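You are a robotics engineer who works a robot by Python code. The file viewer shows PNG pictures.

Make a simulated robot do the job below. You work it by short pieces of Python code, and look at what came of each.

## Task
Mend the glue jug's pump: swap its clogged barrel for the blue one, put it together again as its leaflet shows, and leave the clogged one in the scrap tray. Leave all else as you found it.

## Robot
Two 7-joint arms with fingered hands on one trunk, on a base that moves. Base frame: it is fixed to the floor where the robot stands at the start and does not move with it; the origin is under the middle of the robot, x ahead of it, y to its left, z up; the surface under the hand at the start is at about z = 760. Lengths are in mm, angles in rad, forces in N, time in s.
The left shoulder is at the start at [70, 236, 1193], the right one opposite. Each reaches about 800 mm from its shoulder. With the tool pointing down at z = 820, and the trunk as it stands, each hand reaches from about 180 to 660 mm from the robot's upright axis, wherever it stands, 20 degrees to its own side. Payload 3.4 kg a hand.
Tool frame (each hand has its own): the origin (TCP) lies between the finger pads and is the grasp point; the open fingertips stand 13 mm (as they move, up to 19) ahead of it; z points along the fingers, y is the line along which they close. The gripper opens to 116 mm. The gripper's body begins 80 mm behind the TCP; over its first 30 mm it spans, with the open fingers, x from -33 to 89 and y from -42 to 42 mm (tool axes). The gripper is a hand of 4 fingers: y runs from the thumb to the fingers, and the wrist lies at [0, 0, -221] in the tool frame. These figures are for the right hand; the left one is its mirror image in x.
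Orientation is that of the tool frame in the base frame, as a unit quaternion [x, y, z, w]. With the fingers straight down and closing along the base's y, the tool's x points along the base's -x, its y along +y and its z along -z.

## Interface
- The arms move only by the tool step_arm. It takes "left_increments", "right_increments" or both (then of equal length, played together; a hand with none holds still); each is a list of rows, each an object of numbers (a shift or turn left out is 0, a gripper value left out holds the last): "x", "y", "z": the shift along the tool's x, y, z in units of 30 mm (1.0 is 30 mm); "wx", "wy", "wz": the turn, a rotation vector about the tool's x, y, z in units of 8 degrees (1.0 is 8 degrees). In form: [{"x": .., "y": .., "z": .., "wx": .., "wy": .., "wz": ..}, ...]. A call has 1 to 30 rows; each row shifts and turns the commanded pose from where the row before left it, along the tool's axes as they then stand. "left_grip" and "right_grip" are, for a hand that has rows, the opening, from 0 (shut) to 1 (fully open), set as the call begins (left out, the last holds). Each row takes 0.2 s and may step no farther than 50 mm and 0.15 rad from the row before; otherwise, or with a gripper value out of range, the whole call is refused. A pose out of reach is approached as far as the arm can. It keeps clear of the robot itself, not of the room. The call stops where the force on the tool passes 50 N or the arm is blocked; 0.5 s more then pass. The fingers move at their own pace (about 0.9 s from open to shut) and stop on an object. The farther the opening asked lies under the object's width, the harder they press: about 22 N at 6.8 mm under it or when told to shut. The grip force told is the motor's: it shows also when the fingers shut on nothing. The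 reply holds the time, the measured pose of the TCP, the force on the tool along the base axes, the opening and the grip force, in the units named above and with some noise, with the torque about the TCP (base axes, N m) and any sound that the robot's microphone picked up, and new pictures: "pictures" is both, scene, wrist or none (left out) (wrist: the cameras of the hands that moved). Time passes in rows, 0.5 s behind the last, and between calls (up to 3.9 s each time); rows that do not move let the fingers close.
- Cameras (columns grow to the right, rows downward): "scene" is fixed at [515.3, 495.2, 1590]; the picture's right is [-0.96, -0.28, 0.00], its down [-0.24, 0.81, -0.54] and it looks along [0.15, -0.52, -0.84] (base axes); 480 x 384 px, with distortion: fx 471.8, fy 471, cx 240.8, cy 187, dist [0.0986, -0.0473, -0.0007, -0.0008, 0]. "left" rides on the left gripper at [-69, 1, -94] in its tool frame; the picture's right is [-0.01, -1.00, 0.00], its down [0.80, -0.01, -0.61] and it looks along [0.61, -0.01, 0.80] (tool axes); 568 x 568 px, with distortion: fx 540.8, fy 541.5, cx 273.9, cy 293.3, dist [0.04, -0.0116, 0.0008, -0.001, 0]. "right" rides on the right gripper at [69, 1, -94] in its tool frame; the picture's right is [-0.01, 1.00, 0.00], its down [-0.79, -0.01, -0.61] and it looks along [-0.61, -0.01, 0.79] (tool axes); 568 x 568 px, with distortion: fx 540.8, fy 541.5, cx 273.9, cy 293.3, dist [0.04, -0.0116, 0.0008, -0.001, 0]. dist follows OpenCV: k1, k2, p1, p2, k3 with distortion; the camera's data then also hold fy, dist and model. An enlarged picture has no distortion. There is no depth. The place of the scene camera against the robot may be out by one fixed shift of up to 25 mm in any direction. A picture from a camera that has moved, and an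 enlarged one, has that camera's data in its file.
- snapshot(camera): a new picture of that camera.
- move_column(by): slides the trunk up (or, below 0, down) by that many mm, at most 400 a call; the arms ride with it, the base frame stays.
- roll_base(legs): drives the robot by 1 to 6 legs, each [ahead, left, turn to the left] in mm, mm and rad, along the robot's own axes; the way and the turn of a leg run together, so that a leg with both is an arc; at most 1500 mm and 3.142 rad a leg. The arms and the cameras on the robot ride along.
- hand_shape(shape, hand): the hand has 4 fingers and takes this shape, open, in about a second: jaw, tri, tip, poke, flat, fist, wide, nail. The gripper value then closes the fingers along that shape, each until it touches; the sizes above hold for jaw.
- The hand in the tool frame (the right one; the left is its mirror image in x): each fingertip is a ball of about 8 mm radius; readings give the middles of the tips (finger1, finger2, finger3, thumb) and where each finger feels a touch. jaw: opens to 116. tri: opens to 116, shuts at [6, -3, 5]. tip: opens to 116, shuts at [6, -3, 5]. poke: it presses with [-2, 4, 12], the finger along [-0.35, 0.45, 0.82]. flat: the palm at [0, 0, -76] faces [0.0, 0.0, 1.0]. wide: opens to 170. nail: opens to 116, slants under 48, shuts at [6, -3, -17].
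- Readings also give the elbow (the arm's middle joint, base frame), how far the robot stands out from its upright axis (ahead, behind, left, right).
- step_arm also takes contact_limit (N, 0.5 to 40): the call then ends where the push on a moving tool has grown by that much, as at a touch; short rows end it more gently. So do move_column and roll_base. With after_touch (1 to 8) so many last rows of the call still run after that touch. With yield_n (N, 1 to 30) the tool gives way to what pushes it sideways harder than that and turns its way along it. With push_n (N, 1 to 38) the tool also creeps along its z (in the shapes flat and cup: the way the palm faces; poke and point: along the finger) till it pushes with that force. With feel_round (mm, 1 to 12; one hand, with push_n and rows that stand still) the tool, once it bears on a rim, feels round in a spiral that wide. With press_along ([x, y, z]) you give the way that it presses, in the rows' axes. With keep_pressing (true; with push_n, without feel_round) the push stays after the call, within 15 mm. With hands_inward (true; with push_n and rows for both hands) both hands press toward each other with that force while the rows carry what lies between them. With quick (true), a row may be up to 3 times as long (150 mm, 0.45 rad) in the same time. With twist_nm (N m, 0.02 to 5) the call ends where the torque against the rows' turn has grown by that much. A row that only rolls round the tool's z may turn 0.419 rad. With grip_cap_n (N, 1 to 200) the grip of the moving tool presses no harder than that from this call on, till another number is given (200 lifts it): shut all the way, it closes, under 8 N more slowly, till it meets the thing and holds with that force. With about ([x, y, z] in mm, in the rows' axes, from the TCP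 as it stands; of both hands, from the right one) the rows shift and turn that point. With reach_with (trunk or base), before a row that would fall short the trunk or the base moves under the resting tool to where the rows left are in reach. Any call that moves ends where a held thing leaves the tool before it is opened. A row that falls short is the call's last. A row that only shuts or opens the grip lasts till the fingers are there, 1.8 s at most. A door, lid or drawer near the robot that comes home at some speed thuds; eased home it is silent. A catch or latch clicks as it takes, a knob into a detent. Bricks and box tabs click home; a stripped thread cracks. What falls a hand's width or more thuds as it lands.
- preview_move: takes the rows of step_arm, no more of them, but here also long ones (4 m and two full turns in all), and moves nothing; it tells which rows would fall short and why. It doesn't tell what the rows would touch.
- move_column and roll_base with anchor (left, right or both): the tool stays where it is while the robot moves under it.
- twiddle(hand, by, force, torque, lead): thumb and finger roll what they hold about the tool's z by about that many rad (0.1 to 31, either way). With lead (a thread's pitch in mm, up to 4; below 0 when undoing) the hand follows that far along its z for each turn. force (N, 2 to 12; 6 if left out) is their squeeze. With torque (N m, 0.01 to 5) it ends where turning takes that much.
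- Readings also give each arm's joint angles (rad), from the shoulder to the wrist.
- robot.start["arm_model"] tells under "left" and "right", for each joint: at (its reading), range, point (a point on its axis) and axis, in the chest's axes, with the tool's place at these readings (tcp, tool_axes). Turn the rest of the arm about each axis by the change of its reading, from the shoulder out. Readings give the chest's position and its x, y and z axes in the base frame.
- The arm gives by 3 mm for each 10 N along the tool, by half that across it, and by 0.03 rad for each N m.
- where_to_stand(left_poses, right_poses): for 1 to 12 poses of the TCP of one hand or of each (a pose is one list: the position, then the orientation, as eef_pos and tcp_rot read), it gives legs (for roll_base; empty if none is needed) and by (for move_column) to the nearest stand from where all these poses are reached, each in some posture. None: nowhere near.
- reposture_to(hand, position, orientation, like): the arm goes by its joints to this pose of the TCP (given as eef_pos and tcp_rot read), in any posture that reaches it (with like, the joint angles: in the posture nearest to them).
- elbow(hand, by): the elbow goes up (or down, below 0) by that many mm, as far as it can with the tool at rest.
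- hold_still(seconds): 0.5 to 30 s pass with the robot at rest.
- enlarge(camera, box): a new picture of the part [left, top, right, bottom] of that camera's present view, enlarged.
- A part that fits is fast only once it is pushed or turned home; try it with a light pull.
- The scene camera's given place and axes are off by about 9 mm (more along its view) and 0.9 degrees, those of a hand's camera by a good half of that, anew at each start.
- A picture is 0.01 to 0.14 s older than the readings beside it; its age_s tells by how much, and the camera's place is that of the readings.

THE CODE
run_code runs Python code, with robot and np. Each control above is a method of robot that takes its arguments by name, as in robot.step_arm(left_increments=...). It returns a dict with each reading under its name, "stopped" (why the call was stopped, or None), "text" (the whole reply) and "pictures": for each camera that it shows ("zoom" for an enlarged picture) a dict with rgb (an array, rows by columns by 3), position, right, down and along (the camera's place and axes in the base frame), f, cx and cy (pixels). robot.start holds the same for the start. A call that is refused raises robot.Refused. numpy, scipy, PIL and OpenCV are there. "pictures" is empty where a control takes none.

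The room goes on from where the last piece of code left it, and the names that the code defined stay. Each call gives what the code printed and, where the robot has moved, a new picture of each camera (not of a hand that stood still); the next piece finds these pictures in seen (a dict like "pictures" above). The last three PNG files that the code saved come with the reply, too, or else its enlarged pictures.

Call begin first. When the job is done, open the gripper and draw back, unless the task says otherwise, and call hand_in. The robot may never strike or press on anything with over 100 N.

Request:
begin()

```text
The code runs in /workdir/runs/start0.
t: 0.0
left_eef_pos: [367.7, 185.3, 1132.5]
left_tcp_rot: [-0.001, 1.0, 0.001, -0.001]
left_wrist_force: [-0.4, 0.5, -1.1]
left_ft_torque: [0.02, 0.01, -0.03]
left_opening: 116.1
left_finger_force: 0.1
left_shape: jaw
left_fingertips: [[-18.3, 66.0, 4.3], [18.5, 65.8, 4.4], [18.9, -65.6, 5.1], [-18.9, -66.8, 4.7]]
left_joint angles: [1.627, 0.904, -1.079, 2.094, -1.251, 2.011, -0.3]
left_elbow: [259.2, 434.0, 1217.6]
right_eef_pos: [479.5, -127.0, 1074.1]
right_tcp_rot: [0.0, 1.0, 0.0, -0.001]
right_wrist_force: [0.0, -0.3, 0.1]
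right_ft_torque: [-0.05, 0.03, 0.02]
right_opening: 115.9
right_finger_force: 0.0
right_shape: jaw
right_fingertips: [[19.0, 65.6, 5.2], [-19.1, 66.5, 5.7], [-19.5, -65.8, 4.4], [19.0, -65.3, 5.7]]
right_joint angles: [1.419, 0.534, -1.059, 1.655, -1.677, 2.011, 2.634]
right_elbow: [316.3, -352.0, 1170.1]
trunk travel left (down, up): [-700.0, 240.0]
robot x, y, heading: [0.3, 0.3, -0.0]
stands out: [528.0, 263.0, 507.0, 428.0]
chest position: [4.1, 0.1, 1192.1]
chest axes: [[1.0, 0.0, -0.0029], [0.0, 1.0, -0.0003], [0.0029, 0.0003, 1.0]]
at 0 s; pictures: scene, right, left
```

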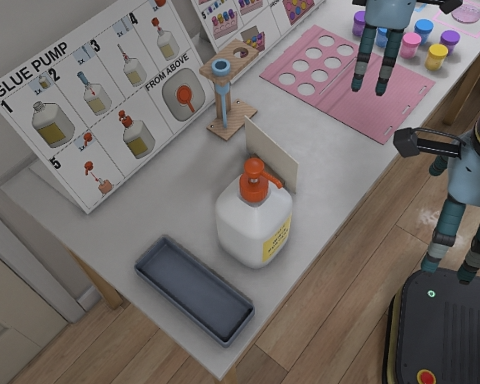

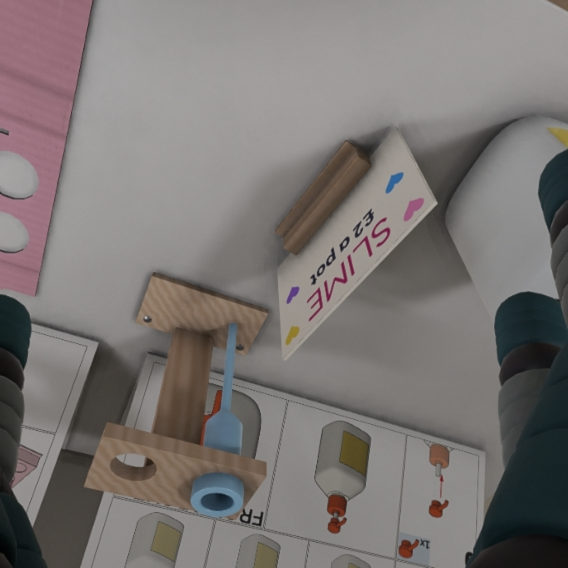

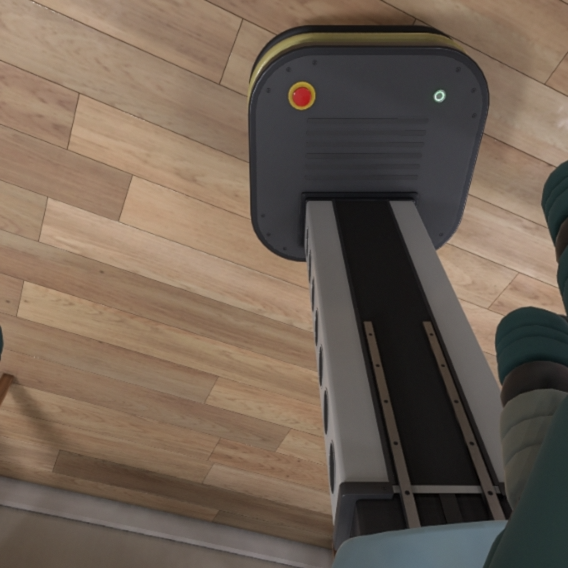

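```python
import numpy as np, cv2
from PIL import Image
print(robot.start.keys())
print(robot.start['arm_model'])
for k,v in robot.start['pictures'].items():
    print(k,{a:b for a,b in v.items() if a!='rgb'})
r=robot.enlarge(camera='scene',box=[0,0,220,220])
Image.fromarray(r['pictures']['zoom']['rgb']).save('a.png')
print(r['pictures']['zoom']['rgb'].shape)
r=robot.enlarge(camera='scene',box=[195,140,315,280])
Image.fromarray(r['pictures']['zoom']['rgb']).save('b.png')
r=robot.enlarge(camera='scene',box=[170,30,290,150])
Image.fromarray(r['pictures']['zoom']['rgb']).save('c.png')
print(r['text'])
```

```text
dict_keys(['stopped', 'text', 't', 'left_eef_pos', 'left_tcp_rot', 'left_wrist_force', 'left_ft_torque', 'left_opening', 'left_finger_force', 'left_shape', 'left_fingertips', 'left_joint angles', 'left_elbow', 'right_eef_pos', 'right_tcp_rot', 'right_wrist_force', 'right_ft_torque', 'right_opening', 'right_finger_force', 'right_shape', 'right_fingertips', 'right_joint angles', 'right_elbow', 'trunk travel left (down, up)', 'robot x, y, heading', 'stands out', 'chest position', 'chest axes', 'pictures', 'arm_model'])
{'left': {'at': [1.62734, 0.90426, -1.07792, 2.0937, -1.25158, 2.00992, -0.30002], 'range': [[-1.15192, 2.96706], [-0.40143, 2.56563], [-2.56563, 2.56563], [0.03491, 2.51327], [-2.86234, 2.86234], [-2.00713, 2.00713], [-3.00197, 3.00197]], 'point': [[66.6, 168.8, 0.3], [66.6, 235.7, 0.4], [117.2, 300.2, 3.4], [254.4, 435.0, 25.2], [305.1, 362.8, 74.8], [360.0, 184.4, 162.8], [360.3, 184.4, 107.8]], 'axis': [[0.0, -1.0, -0.0003], [-0.0593, -0.0003, 0.9982], [-0.6171, -0.786, -0.0369], [0.4235, -0.2922, -0.8575], [-0.2663, 0.8645, -0.4262], [0.955, 0.2965, 0.0046], [-0.0047, -0.0003, 1.0]], 'slides': [False, False, False, False, False, False, False], 'tcp':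 [361.1, 184.5, -58.6], 'tool_axes': [[-1.0, -0.0009, -0.0047], [-0.0009, 1.0, 0.0003], [0.0047, 0.0003, -1.0]]}, 'right': {'at': [1.4193, 0.53355, -1.05941, 1.65387, -1.67779, 2.01027, 2.63283], 'range': [[-1.15192, 2.96706], [-0.40143, 2.56563], [-2.56563, 2.56563], [0.03491, 2.51327], [-2.86234, 2.86234], [-2.00713, 2.00713], [-3.00197, 3.00197]], 'point': [[66.6, -169.6, 0.2], [66.6, -236.5, 0.2], [136.5, -278.2, -10.3], [314.1, -354.1, -22.7], [382.3, -290.1, 16.2], [472.8, -127.0, 104.4], [473.1, -126.9, 49.4]], 'axis': [[0.0, -1.0, -0.0003], [-0.1481, 0.0003, -0.989], [0.8515, -0.5086, -0.1277], [-0.117, -0.4217, 0.8992], [0.4387, 0.7903, 0.4277], [-0.8734, 0.4871, -0.0041], [0.0048, 0.0002, -1.0]], 'slides': [False, False, False, False, False, False, False], 'tcp': [473.9, -126.9, -117.0], 'tool_axes': [[-1.0, 0.0, -0.0048], [0.0, 1.0, 0.0002], [0.0048, 0.0002, -1.0]]}}
scene {'position': array([ 515.3,  495.2, 1590. ]), 'right': array([-0.9593, -0.2822,  0.    ]), 'down': array([-0.2376,  0.8074, -0.54  ]), 'along': array([ 0.1524, -0.518 , -0.8417]), 'f': 471.8, 'cx': 240.8, 'cy': 187.0, 'fy': 471.0, 'dist': array([ 0.0986, -0.0473, -0.0007, -0.0008,  0.    ]), 'model': 'radial', 'age_s': 0.091}
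right {'position': array([ 410.6, -124.3, 1168.9]), 'right': array([ 7.8e-03,  1.0e+00, -2.0e-04]), 'down': array([ 0.7949, -0.006 ,  0.6066]), 'along': array([ 0.6066, -0.0048, -0.7949]), 'f': 540.8, 'cx': 273.9, 'cy': 293.3, 'fy': 541.5, 'dist': array([ 0.04  , -0.0116,  0.0008, -0.001 ,  0.    ]), 'model': 'radial', 'age_s': 0.034}
left {'position': array([ 436.1,  186.8, 1225. ]), 'right': array([ 0.0098, -1.    ,  0.0017]), 'down': array([-0.794 , -0.0067,  0.6079]), 'along': array([-0.6079, -0.0073, -0.7941]), 'f': 540.8, 'cx': 273.9, 'cy': 293.3, 'fy': 541.5, 'dist': array([ 0.04  , -0.0116,  0.0008, -0.001 ,  0.    ]), 'model': 'radial', 'age_s': 0.029}
(384, 480, 3)
3.24 times; it has an f, cx and cy of its own
at 0 s; pictures: a.png, b.png, c.png
```

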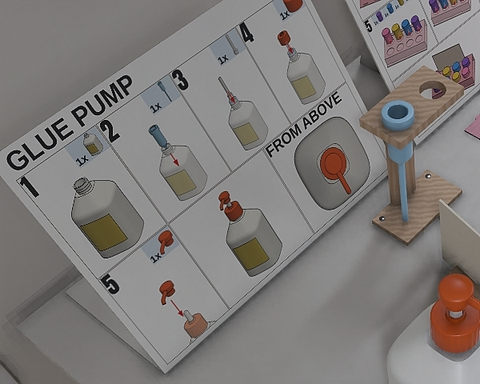

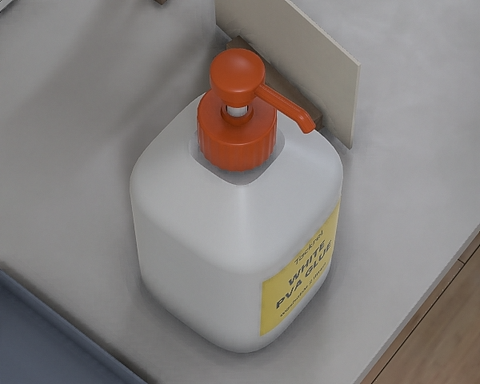

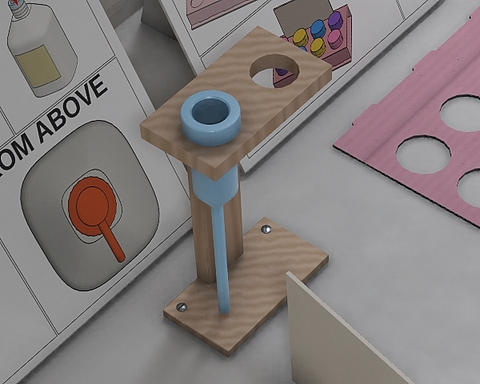

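```python
def zoom(cam,box,name,scale=2):
    r=robot.enlarge(camera=cam,box=[int(b) for b in box])
    p=r['pictures']['zoom']
    im=Image.fromarray(p['rgb'])
    if scale!=1: im=im.resize((im.width*scale,im.height*scale),Image.LANCZOS)
    im.save(name)
    return p
zoom('scene',[50,20,140,120],'a.png')
zoom('scene',[110,0,200,72],'b.png')
zoom('scene',[60,100,170,210],'c.png')
```

```text
at 0 s; pictures: a.png, b.png, c.png
```

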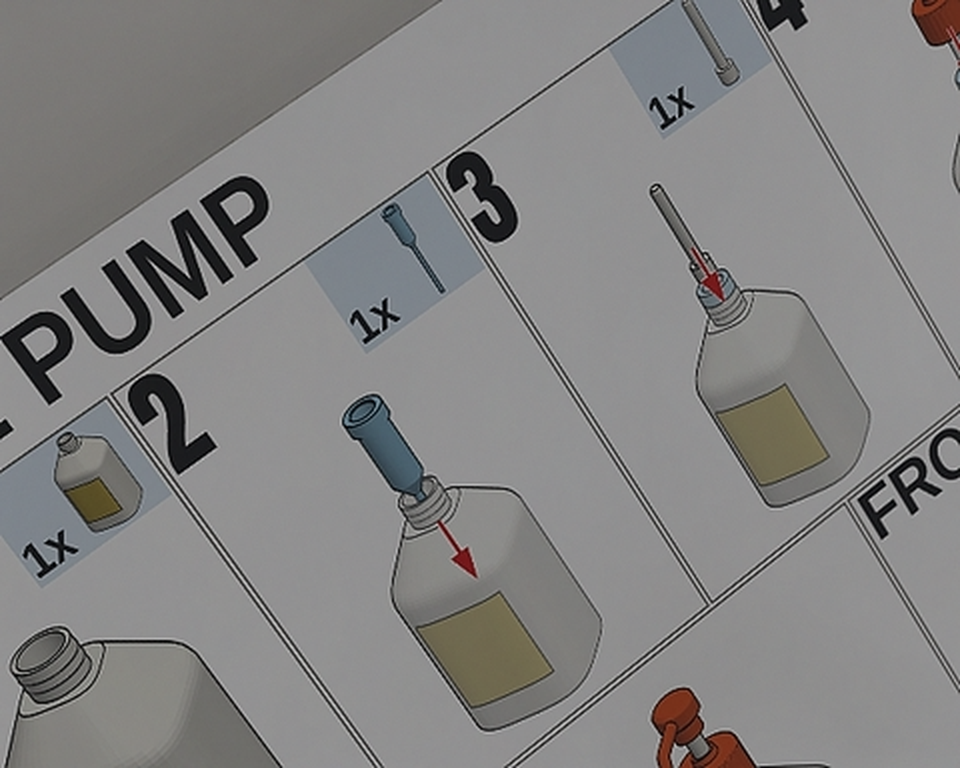

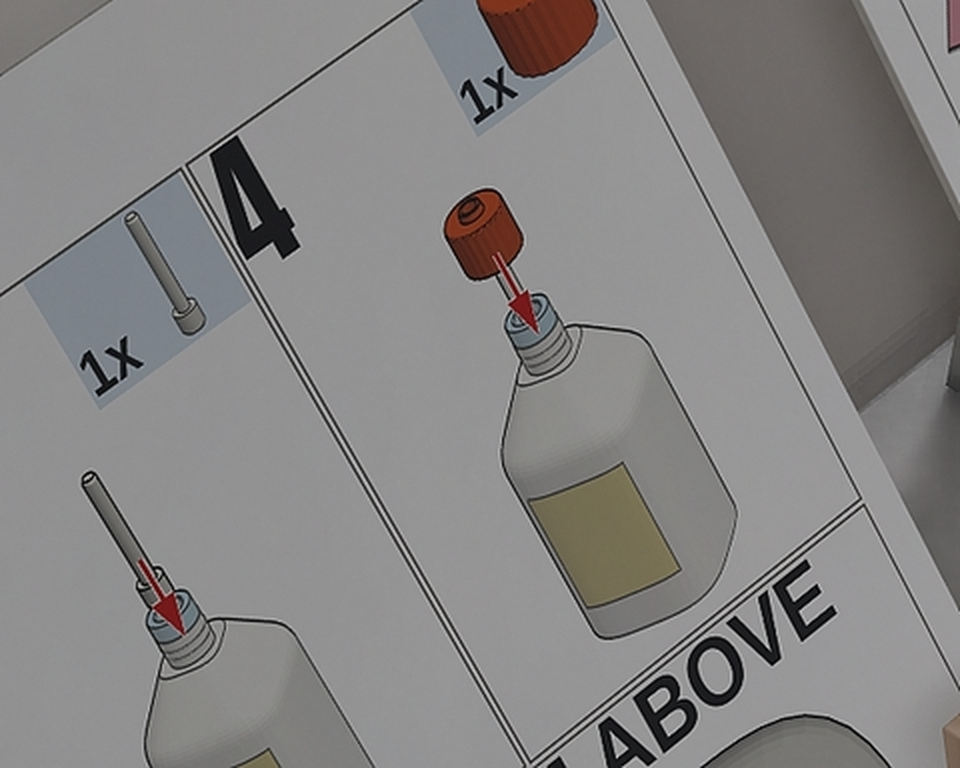

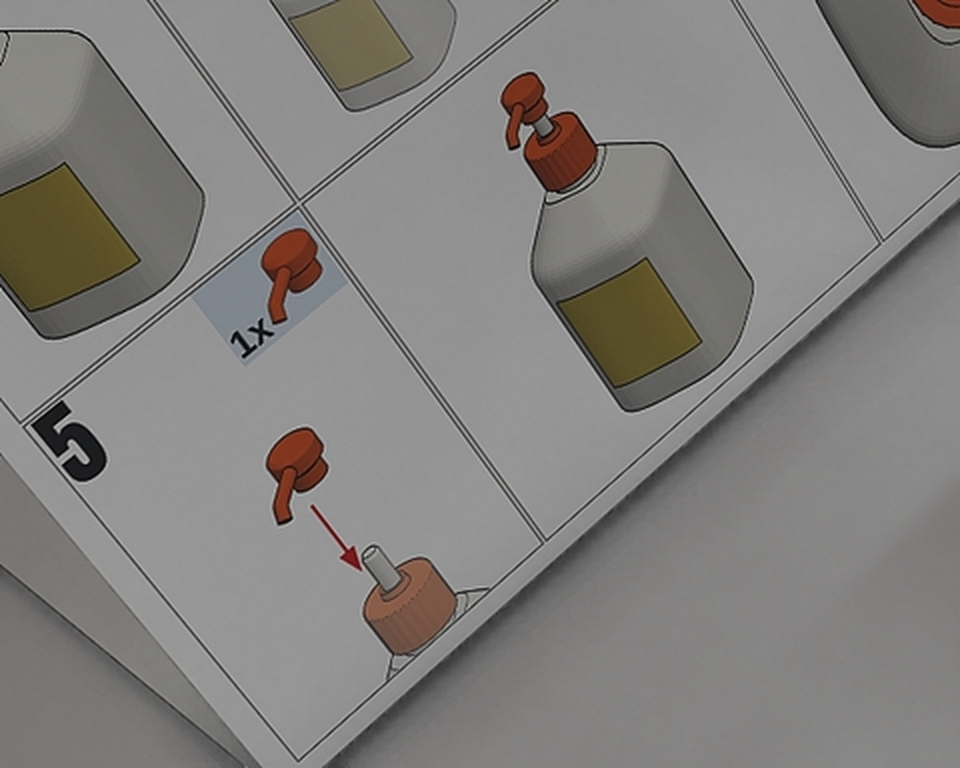

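```python
from scipy.spatial.transform import Rotation as Rot
np.set_printoptions(precision=1,suppress=True)
def ray(p,u,v):
    fx=p['f']; fy=p.get('fy',fx)
    K=np.array([[fx,0,p['cx']],[0,fy,p['cy']],[0,0,1.]])
    d=p.get('dist',None)
    if d is None: d=np.zeros(5)
    xy=cv2.undistortPoints(np.array([[[u,v]]],float),K,np.array(d,float))[0,0]
    w=xy[0]*np.array(p['right'])+xy[1]*np.array(p['down'])+np.array(p['along'])
    return np.array(p['position'],float),w/np.linalg.norm(w)
def atz(p,u,v,z):
    o,d=ray(p,u,v); return o+d*(z-o[2])/d[2]
def proj(p,X):
    X=np.atleast_2d(X)-np.array(p['position'])
    c=np.stack([X@p['right'],X@p['down'],X@p['along']],1)
    fx=p['f']; fy=p.get('fy',fx)
    K=np.array([[fx,0,p['cx']],[0,fy,p['cy']],[0,0,1.]])
    d=p.get('dist',None)
    if d is None: d=np.zeros(5)
    uv,_=cv2.projectPoints(c.astype(float),np.zeros(3),np.zeros(3),K,np.array(d,float))
    return uv[:,0]
def tri(obs):
    A=np.zeros((3,3));b=np.zeros(3);rs=[]
    for p,u,v in obs:
        o,d=ray(p,u,v);M=np.eye(3)-np.outer(d,d);A+=M;b+=M@o;rs.append((o,M))
    X=np.linalg.solve(A,b)
    return X,[round(float(np.linalg.norm(M@(X-o))),2) for o,M in rs]
S0=robot.start['pictures']['scene'];R0=robot.start['pictures']['right']
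print('barrel top',tri([(S0,222,66),(R0,217,495)]))
print('stand hole',tri([(S0,238.7,52),(R0,132,466)]))
print('card corner',tri([(S0,245.5,116),(R0,285,360)]), tri([(S0,298,162),(R0,437,204)]))
print('screw',tri([(S0,236.7,101.6),(R0,147,319)]))
for n,(u,v) in dict(tabcorner=(221,379),tabedge=(380,150),tabback=(2,186),tray1=(165,236),tray2=(135,266),tray3=(225,346),tray4=(255,310),jugfront=(256,268),leaf1=(88,212),leaf2=(207,106),pink1=(260,76),pink2=(386,144),pink3=(428,92)).items():
    print(n,atz(S0,u,v,760))
for z in (900,950,1000,1050):print(z,atz(S0,254.5,164,z))
```

```text
barrel top (array([ 748.1, -162.7,  948.7]), [6.48, 6.48])
stand hole (array([ 731.5, -221.5,  936.9]), [6.11, 6.11])
card corner (array([ 688.2, -114.6,  876.5]), [7.1, 7.1]) (array([561.4, -27.2, 879.4]), [3.84, 3.84])
screw (array([ 746. , -247.2,  761.7]), [5.57, 5.57])
tabcorner [590.9 352.7 760. ]
tabedge [ 401.3 -193.4  760. ]
tabback [1135.   120.2  760. ]
tray1 [775.4 135.4 760. ]
tray2 [806.  209.5 760. ]
tray3 [600.3 301.3 760. ]
tray4 [567.7 227.4 760. ]
jugfront [587.1 150.  760. ]
leaf1 [942.  127.9 760. ]
leaf2 [ 805.1 -209.6  760. ]
pink1 [ 711.7 -338.8  760. ]
pink2 [ 391.  -213.6  760. ]
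pink3 [ 317.6 -395.3  760. ]
900 [630.5  16.5 900. ]
950 [622.2  51.2 950. ]
1000 [ 613.8   85.9 1000. ]
1050 [ 605.5  120.6 1050. ]
at 0 s; pictures: none, as the robot has not moved
```

```python
ST=dict(robot.start)
LOG=[]
def upd(r):
    for k,v in r.items():
        if k not in('pictures',): ST[k]=v
    return r
def pose(h):
    return np.array(ST[h+'_eef_pos'],float),Rot.from_quat(ST[h+'_tcp_rot']).as_matrix()
def brief(r,hs=('left','right')):
    s='t=%.1f stopped=%s'%(r['t'],r['stopped'])
    for h in hs:
        R=Rot.from_quat(r[h+'_tcp_rot']).as_matrix()
        s+='\n %s p=%s z=%s y=%s F=%s T=%s open=%.1f ff=%.1f'%(h,np.round(r[h+'_eef_pos'],1),np.round(R[:,2],3).tolist(),np.round(R[:,1],3).tolist(),np.round(r[h+'_wrist_force'],1),np.round(r[h+'_ft_torque'],2).tolist(),r[h+'_opening'],r[h+'_finger_force'])
    known=('t:','left_','right_','trunk','robot x','stands','chest')
    for l in r['text'].split('\n'):
        if not l.startswith(known) or 'touch' in l: s+='\n   | '+l
    print(s)
def mkrows(p0,R0,p1,R1,step=25.,astep=0.12,n=None):
    rv=Rot.from_matrix(R0.T@R1).as_rotvec()
    if n is None: n=int(max(1,np.ceil(np.linalg.norm(p1-p0)/step),np.ceil(np.linalg.norm(rv)/astep)))
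    rows=[];R=R0.copy();dR=Rot.from_rotvec(rv/n).as_matrix()
    for i in range(n):
        d=R.T@(p1-p0)/n/30.;w=rv/n/np.radians(8)
        rows.append(dict(x=float(d[0]),y=float(d[1]),z=float(d[2]),wx=float(w[0]),wy=float(w[1]),wz=float(w[2])))
        R=R@dR
    return rows
def move(h,p=None,R=None,step=25.,astep=0.12,grip=None,quiet=False,**kw):
    p0,R0=pose(h)
    p1=p0 if p is None else np.array(p,float); R1=R0 if R is None else R
    rows=mkrows(p0,R0,p1,R1,step,astep)
    for i in range(0,len(rows),30):
        a={h+'_increments':rows[i:i+30]}
        if grip is not None:a[h+'_grip']=grip
        r=upd(robot.step_arm(**a,**kw))
        if r['stopped']:break
    if not quiet or r['stopped']: brief(r,(h,))
    return r
def prev(h,p,R):
    p0,R0=pose(h)
    r=robot.preview_move(**{h+'_increments':mkrows(p0,R0,np.array(p,float),R,45,0.14)[:30]})
    print(r['text'])
def Rdown(yaw):
    # tool down; yaw=0: tool x along -x, y along +y
    return Rot.from_euler('z',yaw,degrees=True).as_matrix()@np.diag([-1.,1,-1])
AM=robot.start['arm_model']
def fk(h,q,allpts=False):
    m=AM[h];T=np.eye(4);pts=[]
    for i in range(7):
        a=np.array(m['axis'][i]);a=a/np.linalg.norm(a);pt=np.array(m['point'][i])
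        pts.append(T[:3,:3]@pt+T[:3,3])
        Ri=Rot.from_rotvec(a*(q[i]-m['at'][i])).as_matrix()
        Ti=np.eye(4);Ti[:3,:3]=Ri;Ti[:3,3]=pt-Ri@pt
        T=T@Ti
    p=T[:3,:3]@np.array(m['tcp'])+T[:3,3];R=T[:3,:3]@np.array(m['tool_axes']).T
    if allpts:return p,R,np.array(pts)
    return p,R
from scipy.optimize import least_squares
def ik(h,p,R,chest=None,heading=0.,q0=None,tries=12,seed=0):
    m=AM[h];lo,hi=np.array(m['range']).T
    c=np.array(ST['chest position'] if chest is None else chest,float)
    C=np.array(ST['chest axes']).T if chest is None else Rot.from_euler('z',heading).as_matrix()
    pl=C.T@(np.array(p)-c);Rl=C.T@R
    rng=np.random.default_rng(seed);out=[]
    mid=(lo+hi)/2
    for t in range(tries):
        qs=np.clip(q0,lo+1e-3,hi-1e-3) if (t==0 and q0 is not None) else lo+(hi-lo)*(0.15+0.7*rng.random(7))
        def f(q):
            pp,RR=fk(h,q)
            return np.r_[(pp-pl),300*Rot.from_matrix(RR.T@Rl).as_rotvec(),0.5*((q-mid)/(hi-lo)*2)**3]
        s=least_squares(f,qs,bounds=(lo,hi),max_nfev=60)
        if np.linalg.norm(s.fun[:6])<2:
            _,_,pts=fk(h,s.x,True)
            out.append((round(float(np.min(np.minimum(s.x-lo,hi-s.x))),2),np.round(s.x,2).tolist(),np.round(C@pts[3]+c)))
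    return sorted(out,key=lambda a:-a[0])
for h in('left','right'):
    print(fk(h,ST[h+'_joint angles']),pose(h))
import time;t=time.time()
print(ik('right',[610,90,1000],Rdown(0),tries=4));print(time.time()-t)
```

```text
(array([360.8, 184.7, -59. ]), array([[-1., -0.,  0.],
       [-0.,  1.,  0.],
       [-0.,  0., -1.]])) (array([ 367.7,  185.3, 1132.5]), array([[-1., -0., -0.],
       [-0.,  1.,  0.],
       [ 0.,  0., -1.]]))
(array([ 473.5, -127. , -117. ]), array([[-1.,  0.,  0.],
       [ 0.,  1.,  0.],
       [-0.,  0., -1.]])) (array([ 479.5, -127. , 1074.1]), array([[-1.,  0., -0.],
       [ 0.,  1.,  0.],
       [ 0.,  0., -1.]]))
[]
0.8396332263946533
at 0 s; pictures: none, as the robot has not moved
```

```python
r=upd(robot.move_column(by=100));brief(r)
r=upd(robot.roll_base(legs=[[0,0,-0.332],[0,240,0],[130,0,0]]));print(r['text'])
```

```text
t=1.9 stopped=None
 left p=[ 368.5  185.  1231.4] z=[-0.002, 0.002, -1.0] y=[-0.002, 1.0, 0.002] F=[ 0.4 -0.2  0. ] T=[-0.01, -0.03, 0.0] open=116.1 ff=0.0
 right p=[ 480.7 -125.4 1173.2] z=[-0.002, 0.0, -1.0] y=[0.0, 1.0, 0.0] F=[0.3 0.8 0.5] T=[-0.05, -0.03, -0.01] open=115.9 ff=0.1
t: 6.0
left_eef_pos: [604.2, 233.3, 1234.0]
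left_tcp_rot: [0.168, 0.986, 0.0, 0.001]
left_wrist_force: [0.3, -0.1, 0.8]
left_ft_torque: [0.04, 0.04, -0.02]
left_opening: 116.1
left_finger_force: 0.1
left_shape: jaw
left_fingertips: [[-18.3, 66.0, 4.3], [18.5, 65.8, 4.4], [18.9, -65.6, 5.1], [-18.9, -66.8, 4.7]]
left_joint angles: [1.627, 0.902, -1.07, 2.094, -1.246, 2.016, -0.295]
left_elbow: [586.4, 504.1, 1318.3]
right_eef_pos: [606.9, -97.8, 1175.4]
right_tcp_rot: [0.169, 0.986, -0.001, 0.001]
right_wrist_force: [0.9, 0.5, 0.4]
right_ft_torque: [-0.01, 0.04, 0.01]
right_opening: 115.9
right_finger_force: 0.1
right_shape: jaw
right_fingertips: [[19.0, 65.6, 5.2], [-19.1, 66.5, 5.7], [-19.5, -65.8, 4.4], [19.0, -65.3, 5.7]]
right_joint angles: [1.421, 0.532, -1.054, 1.656, -1.676, 2.016, 2.635]
right_elbow: [380.0, -259.3, 1269.8]
trunk travel left (down, up): [-799.0, 141.0]
robot x, y, heading: [195.8, 180.0, -0.342]
stands out: [524.0, 263.0, 507.0, 428.0]
chest position: [201.1, 179.7, 1291.3]
chest axes: [[0.943, -0.3328, -0.0001], [0.3328, 0.943, -0.0005], [0.0003, 0.0004, 1.0]]
at 6 s; pictures: scene, right, left
```

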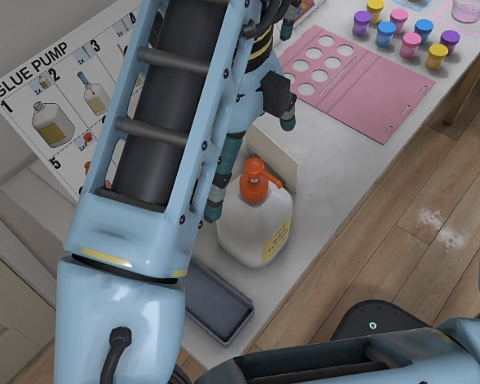

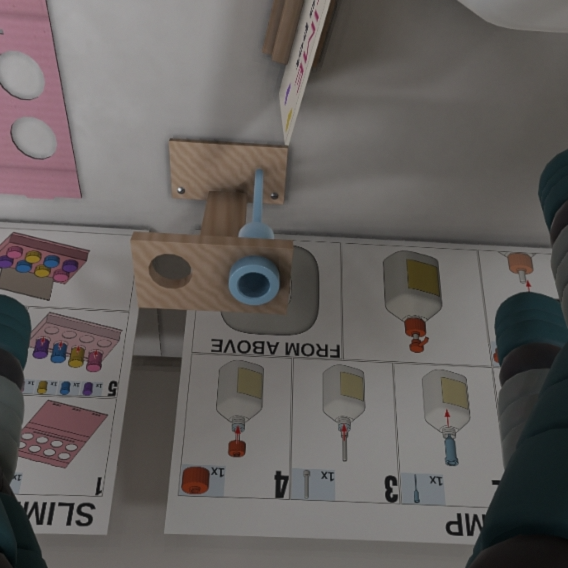

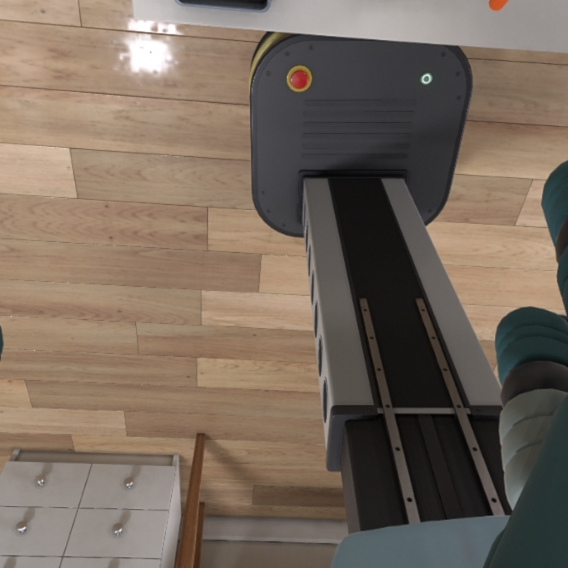

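```python
P={}
P['r1']=seen['right']
def zoomr(cam,box,name,scale=1.6,rot=True):
    r=robot.enlarge(camera=cam,box=[int(b) for b in box])
    p=r['pictures']['zoom']
    im=Image.fromarray(p['rgb'])
    if rot: im=im.rotate(180)
    if scale!=1: im=im.resize((int(im.width*scale),int(im.height*scale)),Image.LANCZOS)
    im.save(name)
    return p
P['z_stand1']=zoomr('right',[120,130,320,330],'a.png',1.5,False)
zoomr('right',[170,340,370,540],'b.png')
zoomr('right',[345,220,545,420],'c.png')
print({a:b for a,b in P['z_stand1'].items() if a!='rgb'})
```

```text
{'position': array([ 542.4,  -74.2, 1270.2]), 'right': array([ 0.3,  0.9, -0. ]), 'down': array([ 0.7, -0.3,  0.6]), 'along': array([ 0.6, -0.2, -0.8]), 'f': 1540.8, 'cx': 436.6, 'cy': 463.4, 'age_s': 0.039}
at 6 s; pictures: a.png, b.png, c.png
```

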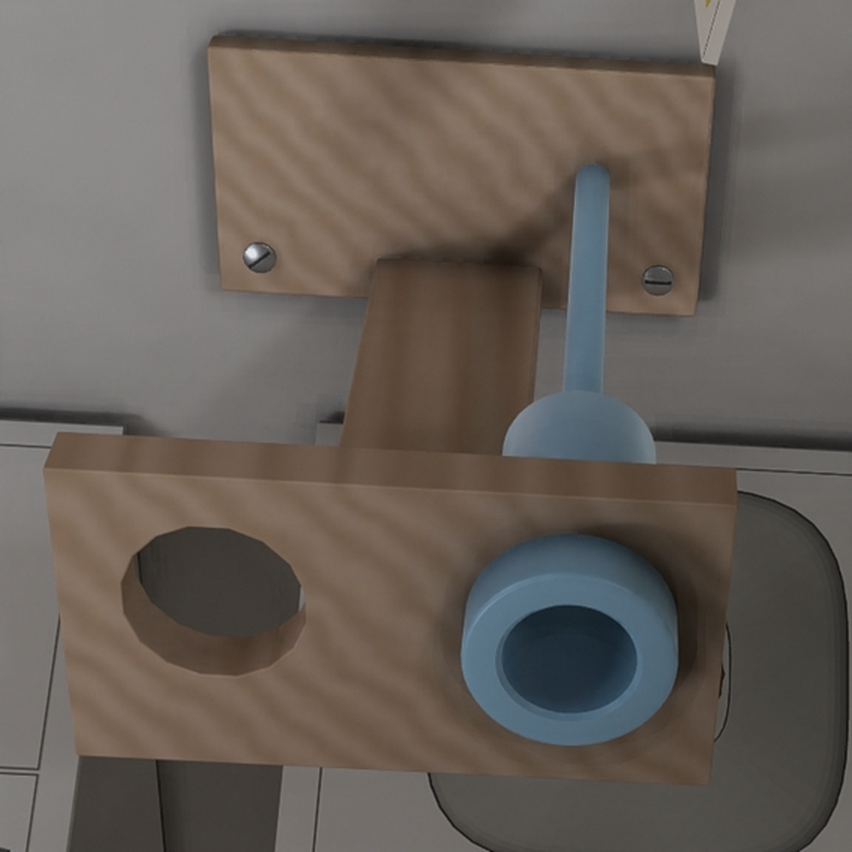

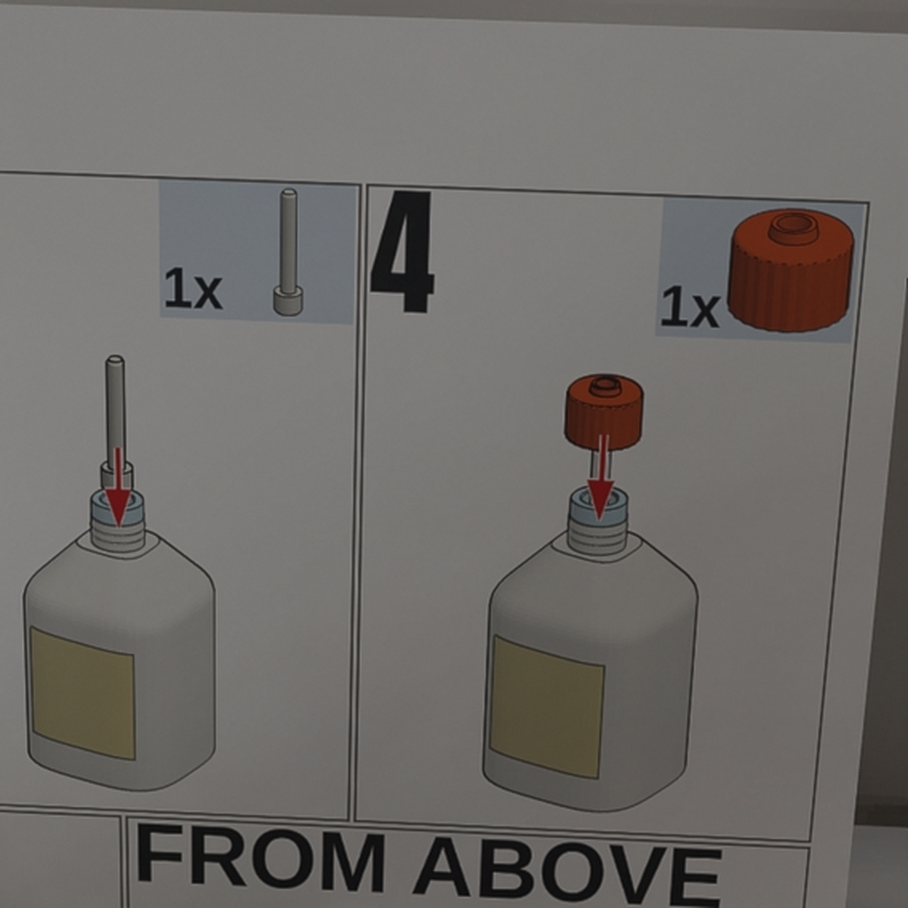

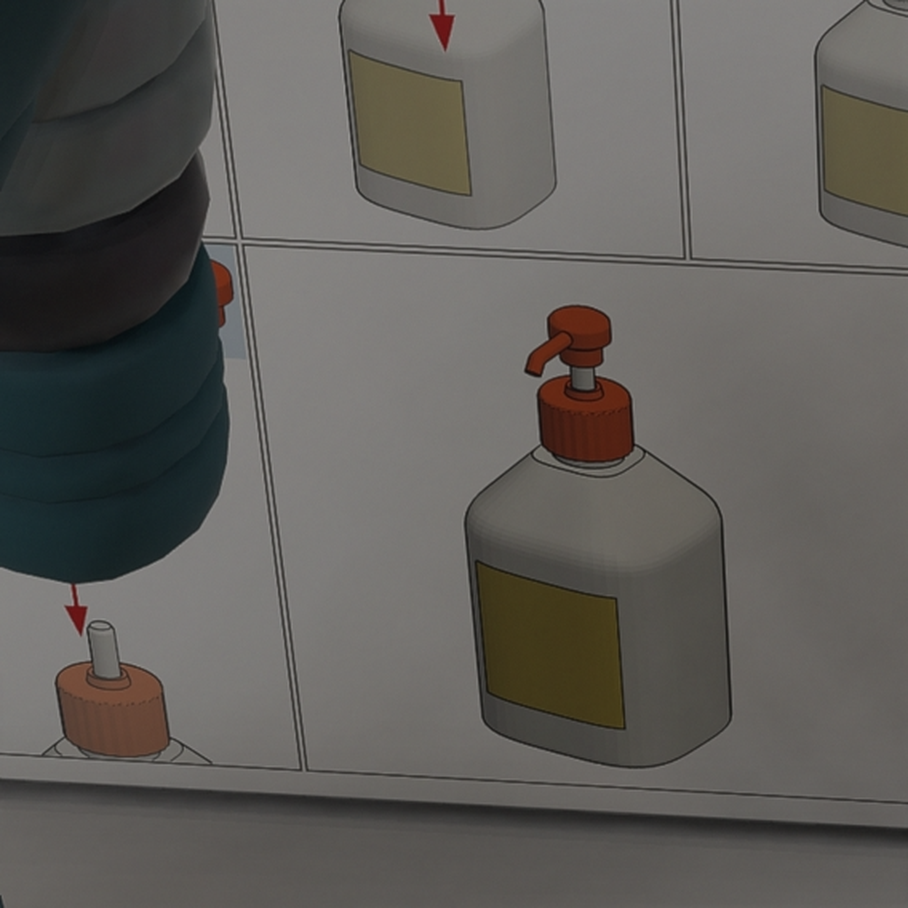

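```python
HD=-0.3393
WR=Rot.from_euler('z',HD).as_matrix();WO=np.array([196.,180.,0])
def W(u,v,z): return WO+WR@np.array([u,v,z],float)
def toW(p): return WR.T@(np.array(p,float)-WO)
def Rd(yaw=0,tilt=0):
    # tool down, yaw (deg) in the work frame; tilt>0 leans the fingers away from the camera side (right hand)
    return WR@Rdown(yaw)@Rot.from_euler('y',-tilt,degrees=True).as_matrix()
def Rside(az,pitch,xup):
    # tool z at azimuth az (deg, work frame), pitched down; tool x up or down
    a,b=np.radians([az,pitch])
    z=np.array([np.cos(a)*np.cos(b),np.sin(a)*np.cos(b),-np.sin(b)])
    x=np.array([np.cos(a)*np.sin(b),np.sin(a)*np.sin(b),np.cos(b)])*(1 if xup else -1)
    return WR@np.stack([x,np.cross(z,x),z],1)
print(toW([610,90,0]),toW([748,-163,0]),toW(pose('left')[0]),toW(pose('right')[0]))
for az in(-90,0):
  for pitch in(10,25):
    for xup in(True,False):
        s=ik('left',W(420,54,835),Rside(az,pitch,xup),tries=6,chest=[201,180,1230],heading=HD)
        print(az,pitch,xup,[(a,b,toW(c).round()) for a,b,c in s[:2]])
```

```text
[420.4  52.9   0. ] [ 634.7 -139.7    0. ] [ 367.2  186.1 1234. ] [ 479.9 -125.2 1175.4]
-90 10 True [(0.95, [0.8, 0.73, -1.61, 1.26, -0.11, 0.92, -0.74], array([ 230.,  399., 1075.])), (0.94, [0.36, 0.62, -0.87, 1.26, -0.79, 1.07, -0.39], array([ 172.,  378., 1017.]))]
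-90 10 False [(0.71, [0.94, 0.72, -1.85, 1.26, 0.11, 0.92, 2.28], array([ 248.,  396., 1093.])), (0.62, [0.83, 0.73, -1.67, 1.26, -0.06, 0.92, 2.38], array([ 235.,  399., 1079.]))]
-90 25 True [(1.01, [0.77, 0.83, -1.46, 1.5, -0.64, 0.7, -0.27], array([ 218.,  419., 1086.])), (1.01, [0.48, 0.76, -1.03, 1.5, -1.02, 0.85, -0.07], array([ 184.,  407., 1046.]))]
-90 25 False [(0.49, [1.15, 0.79, -2.0, 1.5, -0.06, 0.62, 2.51], array([ 260.,  413., 1135.])), (0.4, [1.07, 0.81, -1.88, 1.5, -0.21, 0.63, 2.6], array([ 251.,  416., 1123.]))]
0 10 True [(0.65, [-0.26, 0.25, -0.87, 1.71, -1.55, -0.88, 0.12], array([ 22., 283., 964.])), (0.33, [-0.52, -0.08, -0.52, 1.71, -2.02, -0.51, 0.25], array([-41., 203., 982.]))]
0 10 False [(0.62, [0.31, 0.46, -1.53, 1.71, 2.05, 1.39, 0.26], array([153., 333., 986.])), (0.2, [-0.56, -0.16, -0.45, 1.71, -2.19, -0.44, -2.8], array([-49., 182., 989.]))]
0 25 True [(0.37, [-0.49, -0.03, -0.58, 1.9, -1.18, -0.63, -0.53], array([-36., 213., 978.])), (0.28, [-0.55, -0.12, -0.51, 1.9, -1.21, -0.54, -0.6], array([-47., 190., 987.]))]
0 25 False [(0.43, [0.41, 0.51, -1.53, 1.9, 2.43, 1.41, 0.09], array([ 175.,  347., 1000.])), (0.32, [-0.42, 0.08, -0.66, 1.9, -1.14, -0.74, 2.69], array([-18., 241., 970.]))]
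at 6 s; pictures: none, as the robot has not moved
```

```python
prev('left',W(400,330,1100),Rside(-90,35,True))
print(ik('left',W(400,330,1100),Rside(-90,35,True),tries=6)[:3])
print(ik('left',W(420,280,1020),Rside(-90,35,True),tries=6)[:3])
```

```text
every row is in reach
left fingertips at the last pose, as now bent (base frame): [[625.0, 386.0, 1081.0], [618.0, 366.0, 1112.0], [742.0, 321.0, 1111.0], [749.0, 342.0, 1080.0]]
[(0.62, [0.5, 1.56, -0.69, 1.66, -0.62, 1.39, -0.1], array([ 461.,  628., 1284.])), (0.62, [0.5, 1.56, -0.69, 1.66, -0.62, 1.39, -0.1], array([ 461.,  628., 1284.])), (0.6, [-0.06, 1.53, -0.11, 1.66, -0.65, 1.4, -0.08], array([ 460.,  628., 1277.]))]
[(0.82, [0.86, 1.39, -1.21, 1.63, -0.69, 1.19, -0.15], array([ 491.,  607., 1250.])), (0.79, [0.67, 1.37, -1.0, 1.63, -0.73, 1.22, -0.12], array([ 488.,  608., 1240.])), (0.7, [0.3, 1.27, -0.52, 1.63, -0.89, 1.3, -0.03], array([ 477.,  605., 1209.]))]
at 6 s; pictures: scene
```

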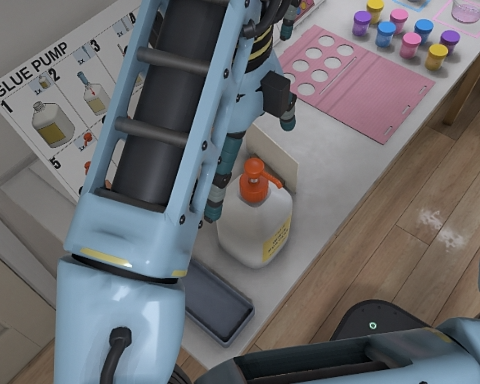

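```python
r=move('left',W(400,330,1100),Rside(-90,35,True))
print(r['left_joint angles'],toW(r['left_elbow']))
r=move('left',W(420,300,1020),Rside(-90,35,True))
print(r['left_joint angles'],toW(r['left_elbow']))
r=move('right',W(340,0,1180),Rd(0))
print(r['right_joint angles'],toW(r['right_elbow']))
```

```text
t=10.2 stopped=None
 left p=[ 683.8  357.  1100.2] z=[-0.276, -0.769, -0.577] y=[-0.942, 0.335, 0.004] F=[0.7 0.1 0.2] T=[0.0, -0.01, 0.04] open=116.1 ff=0.1
   | left joints allow a turn about the tool's z of: [2.793, -2.967]
[1.196, 1.578, -1.384, 1.677, -0.614, 1.384, -0.098] [ 101.   510.  1284.5]
t=11.5 stopped=None
 left p=[ 692.8  323.1 1017.6] z=[-0.276, -0.777, -0.566] y=[-0.943, 0.332, 0.003] F=[ 0.6 -0.4 -0.6] T=[-0.02, 0.02, 0.01] open=116.1 ff=0.1
   | left joints allow a turn about the tool's z of: [2.793, -3.142]
[1.066, 1.419, -1.452, 1.587, -0.614, 1.216, -0.225] [ 137.4  503.2 1257.8]
t=14.4 stopped=None
 right p=[ 514.4   66.5 1182.1] z=[-0.002, -0.002, -1.0] y=[0.329, 0.944, -0.002] F=[-0.5  0.   0.1] T=[0.0, -0.03, 0.0] open=115.9 ff=0.0
   | right joints allow a turn about the tool's z of: [0.698, -6.283]
[2.325, 0.316, -1.881, 1.967, -0.908, 1.299, 3.009] [ 274.1 -295.6 1468.3]
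at 14 s; pictures: scene, right, left
```

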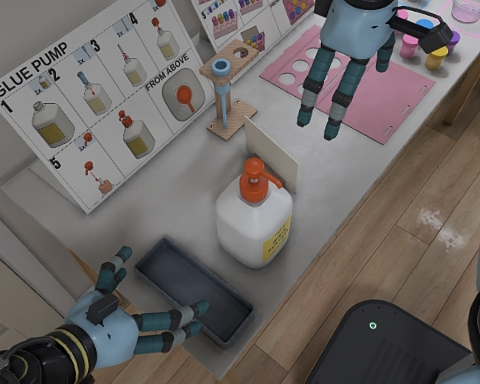

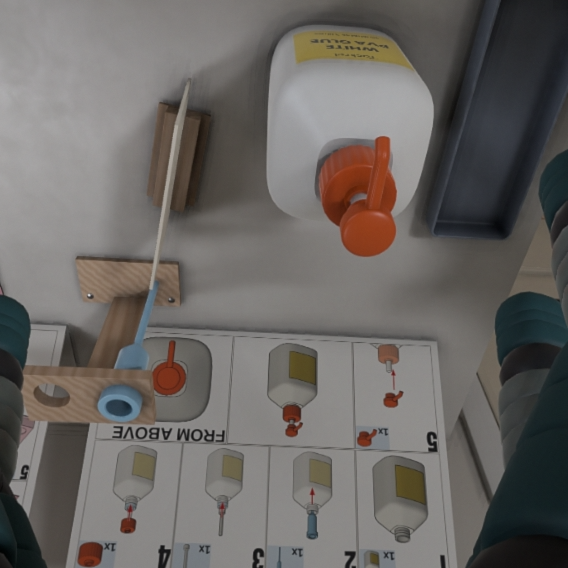

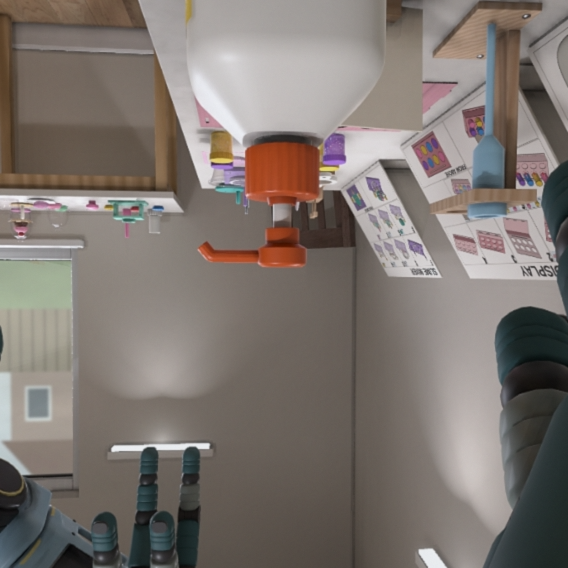

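```python
import pickle
V=[]
def snap(cam,keep=True,n=1):
    r=robot.snapshot(camera=cam)
    p=r['pictures'][cam]
    if keep: V.append((cam,p))
    return p
r=robot.snapshot(camera='right');print(r.keys(),r['text'])
np.set_printoptions(precision=4,suppress=True)
for i in range(3):
    r=upd(robot.hold_still(seconds=0.5));p=snap('right',False)
    print(r['right_eef_pos'],r['right_tcp_rot'],p['position'],p['along'],p['right'])
np.set_printoptions(precision=1,suppress=True)
P['l1']=snap('left')
P['z_l1']=zoomr('left',[185,110,345,280],'a.png')
P['r2']=snap('right')
P['z_r2']=zoomr('right',[290,120,440,270],'b.png',1.6,False)
```

```text
dict_keys(['stopped', 'text', 'taken', 'pictures']) taken
[514.5, 66.8, 1182.1] [0.167, 0.986, -0.001, -0.001] [ 450.6   91.5 1277. ] [ 0.5691 -0.2061 -0.7959] [ 0.3383  0.941  -0.0016]
[514.5, 66.9, 1182.0] [0.167, 0.986, -0.001, -0.001] [ 450.6   91.6 1277. ] [ 0.569  -0.2061 -0.796 ] [ 0.3385  0.941  -0.0016]
[514.5, 66.9, 1182.1] [0.167, 0.986, -0.001, -0.001] [ 450.6   91.6 1277. ] [ 0.5691 -0.2061 -0.796 ] [ 0.3385  0.941  -0.0016]
at 16 s; pictures: scene, a.png, b.png
```

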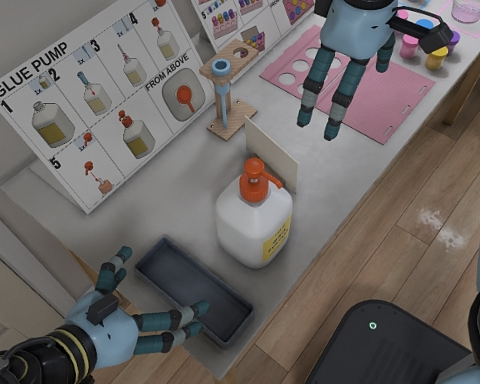

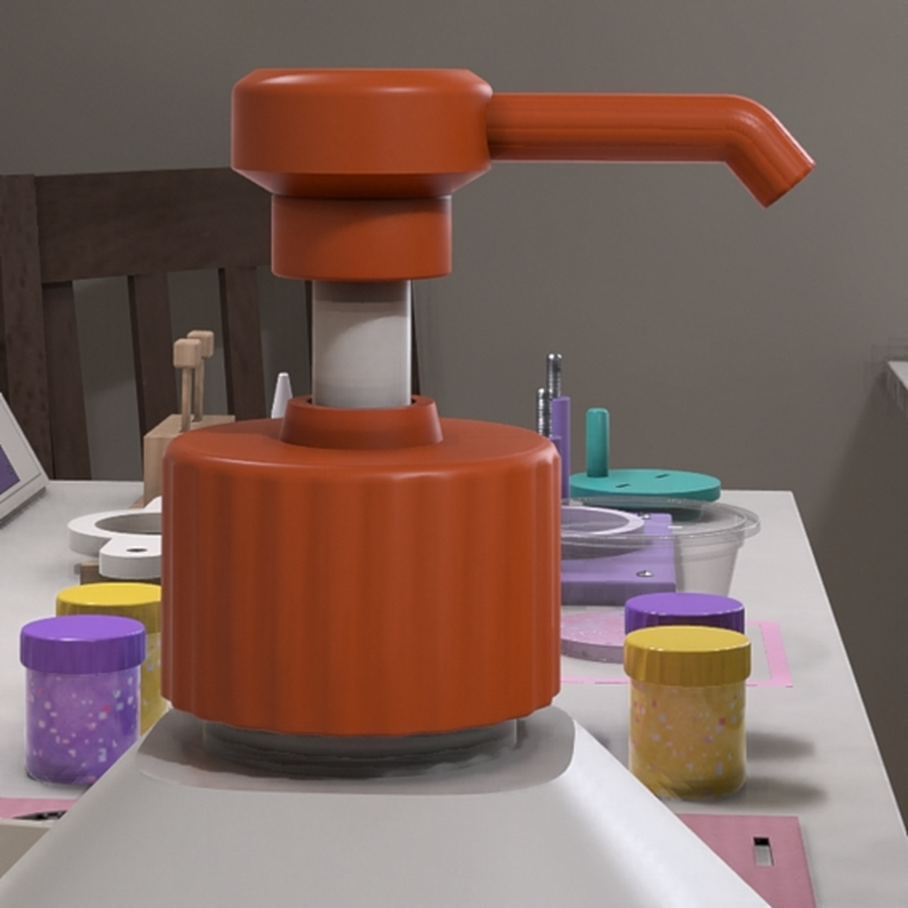

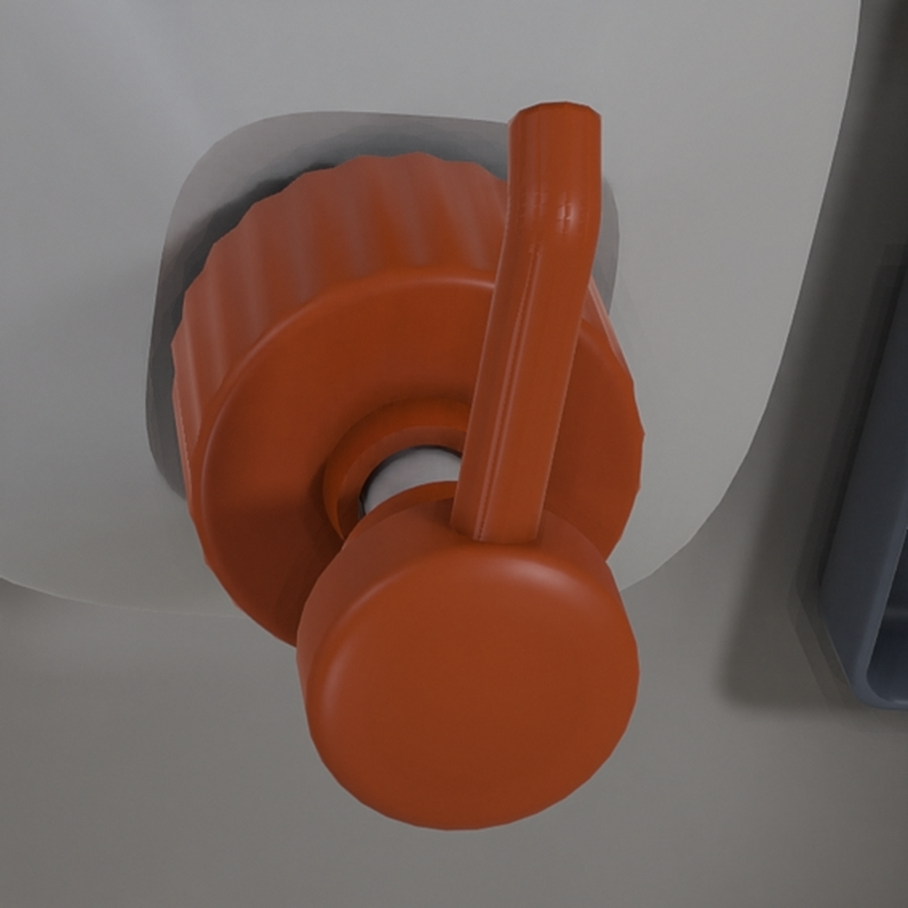

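```python
def camT(h):
    # nominal mount from a reading
    return CM[h]
CM={}
for h in('left','right'):
    s=1 if h=='right' else -1
    p=snap(h,False);pp,RR=pose(h)
    C=np.stack([p['right'],p['down'],p['along']],1)
    CM[h]=(RR.T@(p['position']-pp),RR.T@C)
    print(h,np.round(CM[h][0],2).tolist(),np.round(CM[h][1].T,4).tolist())
cal=[(W(440,-100,1150),Rd(0,0)),(W(520,-120,1130),Rd(25,-10)),(W(560,-130,1150),Rd(55,0)),(W(600,-180,1150),Rd(90,-10)),(W(600,-130,1150),Rd(90,-25)),(W(560,-100,1150),Rd(135,-25)),(W(560,-60,1150),Rd(180,-35)),(W(520,-20,1150),Rd(215,-30))]
for p,R in cal:
    s=ik('right',p,R,tries=4);print(toW(p),s[:1])
    cp=p+R@CM['right'][0];cd=R@CM['right'][1][:,2]
    print('   looks at',toW(cp+cd*(800-cp[2])/cd[2]))
```

```text
left [-68.72, 2.91, -93.97] [[-0.009, -1.0, -0.0005], [0.7953, -0.0068, -0.6062], [0.6062, -0.0059, 0.7952]]
right [68.63, 2.06, -94.79] [[-0.0098, 1.0, -0.0007], [-0.795, -0.0081, -0.6066], [-0.6065, -0.0054, 0.795]]
[ 440. -100. 1150.] [(0.3, [2.08, 0.59, -1.91, 1.83, -1.17, 1.43, 2.7], array([ 347., -258., 1402.]))]
   looks at [ 710.7 -100.9  800. ]
[ 520. -120. 1130.] [(0.37, [1.9, 0.36, -1.91, 1.24, -1.15, 1.63, 1.94], array([ 402., -216., 1368.]))]
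   looks at [677.9 -47.  800. ]
[ 560. -130. 1150.] [(0.45, [1.88, 0.43, -1.82, 1.23, -1.26, 1.56, 1.38], array([ 393., -230., 1366.]))]
   looks at [716.   91.2 800. ]
[ 600. -180. 1150.] [(0.34, [1.86, 0.3, -1.87, 0.94, -1.37, 1.66, 0.58], array([ 414., -203., 1360.]))]
   looks at [600.7   4.3 800. ]
[ 600. -130. 1150.] [(0.16, [1.76, -0.03, -1.79, 0.64, -1.64, 1.85, 0.59], array([ 452., -120., 1336.]))]
   looks at [600.5 -50.4 800. ]
[ 560. -100. 1150.] [(0.23, [1.7, 0.33, -1.55, 1.45, -1.88, 1.78, 0.28], array([ 417., -211., 1326.]))]
   looks at [504.1 -43.4 800. ]
[ 560.  -60. 1150.] [(0.39, [1.41, 0.49, -1.28, 1.81, -2.24, 1.62, -0.36], array([ 391., -245., 1260.]))]
   looks at [542.8 -59.6 800. ]
[ 520.  -20. 1150.] [(0.65, [1.78, 0.6, -1.65, 1.87, 1.41, -1.15, 2.29], array([ 367., -266., 1340.]))]
   looks at [480.4 -47.2 800. ]
at 16 s; pictures: none, as the robot has not moved
```

```python
CAL=[]
def take(h):
    r=upd(robot.hold_still(seconds=0.5))
    p=snap(h,False)
    tiles=[robot.enlarge(camera=h,box=[a,b,a+200,b+200])['pictures']['zoom'] for a in(0,184,368) for b in(0,184,368)]
    pp,RR=pose(h)
    CAL.append(dict(h=h,p=p,tiles=tiles,tcp=pp,R=RR,q=list(r[h+'_joint angles'])))
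    print(h,'cam in tool',np.round(RR.T@(p['position']-pp),2).tolist(),r[h+'_joint angles'])
    return p
take('right')
for p,R in cal[:7]:
    r=move('right',p,R,quiet=True)
    if r['stopped']:break
    take('right')
ims=[c['p']['rgb'] for c in CAL]
Image.fromarray(np.vstack([np.hstack(ims[:4]),np.hstack(ims[4:8])])).resize((1700,850)).save('a.png')
```

```text
right cam in tool [68.59, 1.97, -94.79] [2.325, 0.316, -1.881, 1.967, -0.908, 1.299, 3.009]
right cam in tool [69.67, 0.88, -94.89] [2.213, 0.552, -2.059, 1.848, -1.075, 1.326, 2.679]
right cam in tool [68.83, -0.11, -95.3] [1.979, 0.353, -2.023, 1.278, -1.054, 1.574, 1.93]
right cam in tool [69.62, 0.21, -94.29] [1.967, 0.415, -1.941, 1.248, -1.166, 1.503, 1.363]
right cam in tool [70.04, 1.08, -95.56] [1.909, 0.314, -1.957, 0.981, -1.29, 1.621, 0.599]
right cam in tool [69.68, -0.87, -95.24] [1.859, -0.03, -2.04, 0.707, -1.377, 1.758, 0.625]
right cam in tool [69.4, -1.45, -95.23] [2.047, 0.269, -2.004, 1.471, -1.492, 1.475, 0.328]
right cam in tool [68.23, -0.08, -94.69] [2.103, 0.428, -2.03, 1.82, -1.784, 1.121, -0.112]
at 32 s; pictures: scene, right, a.png
```

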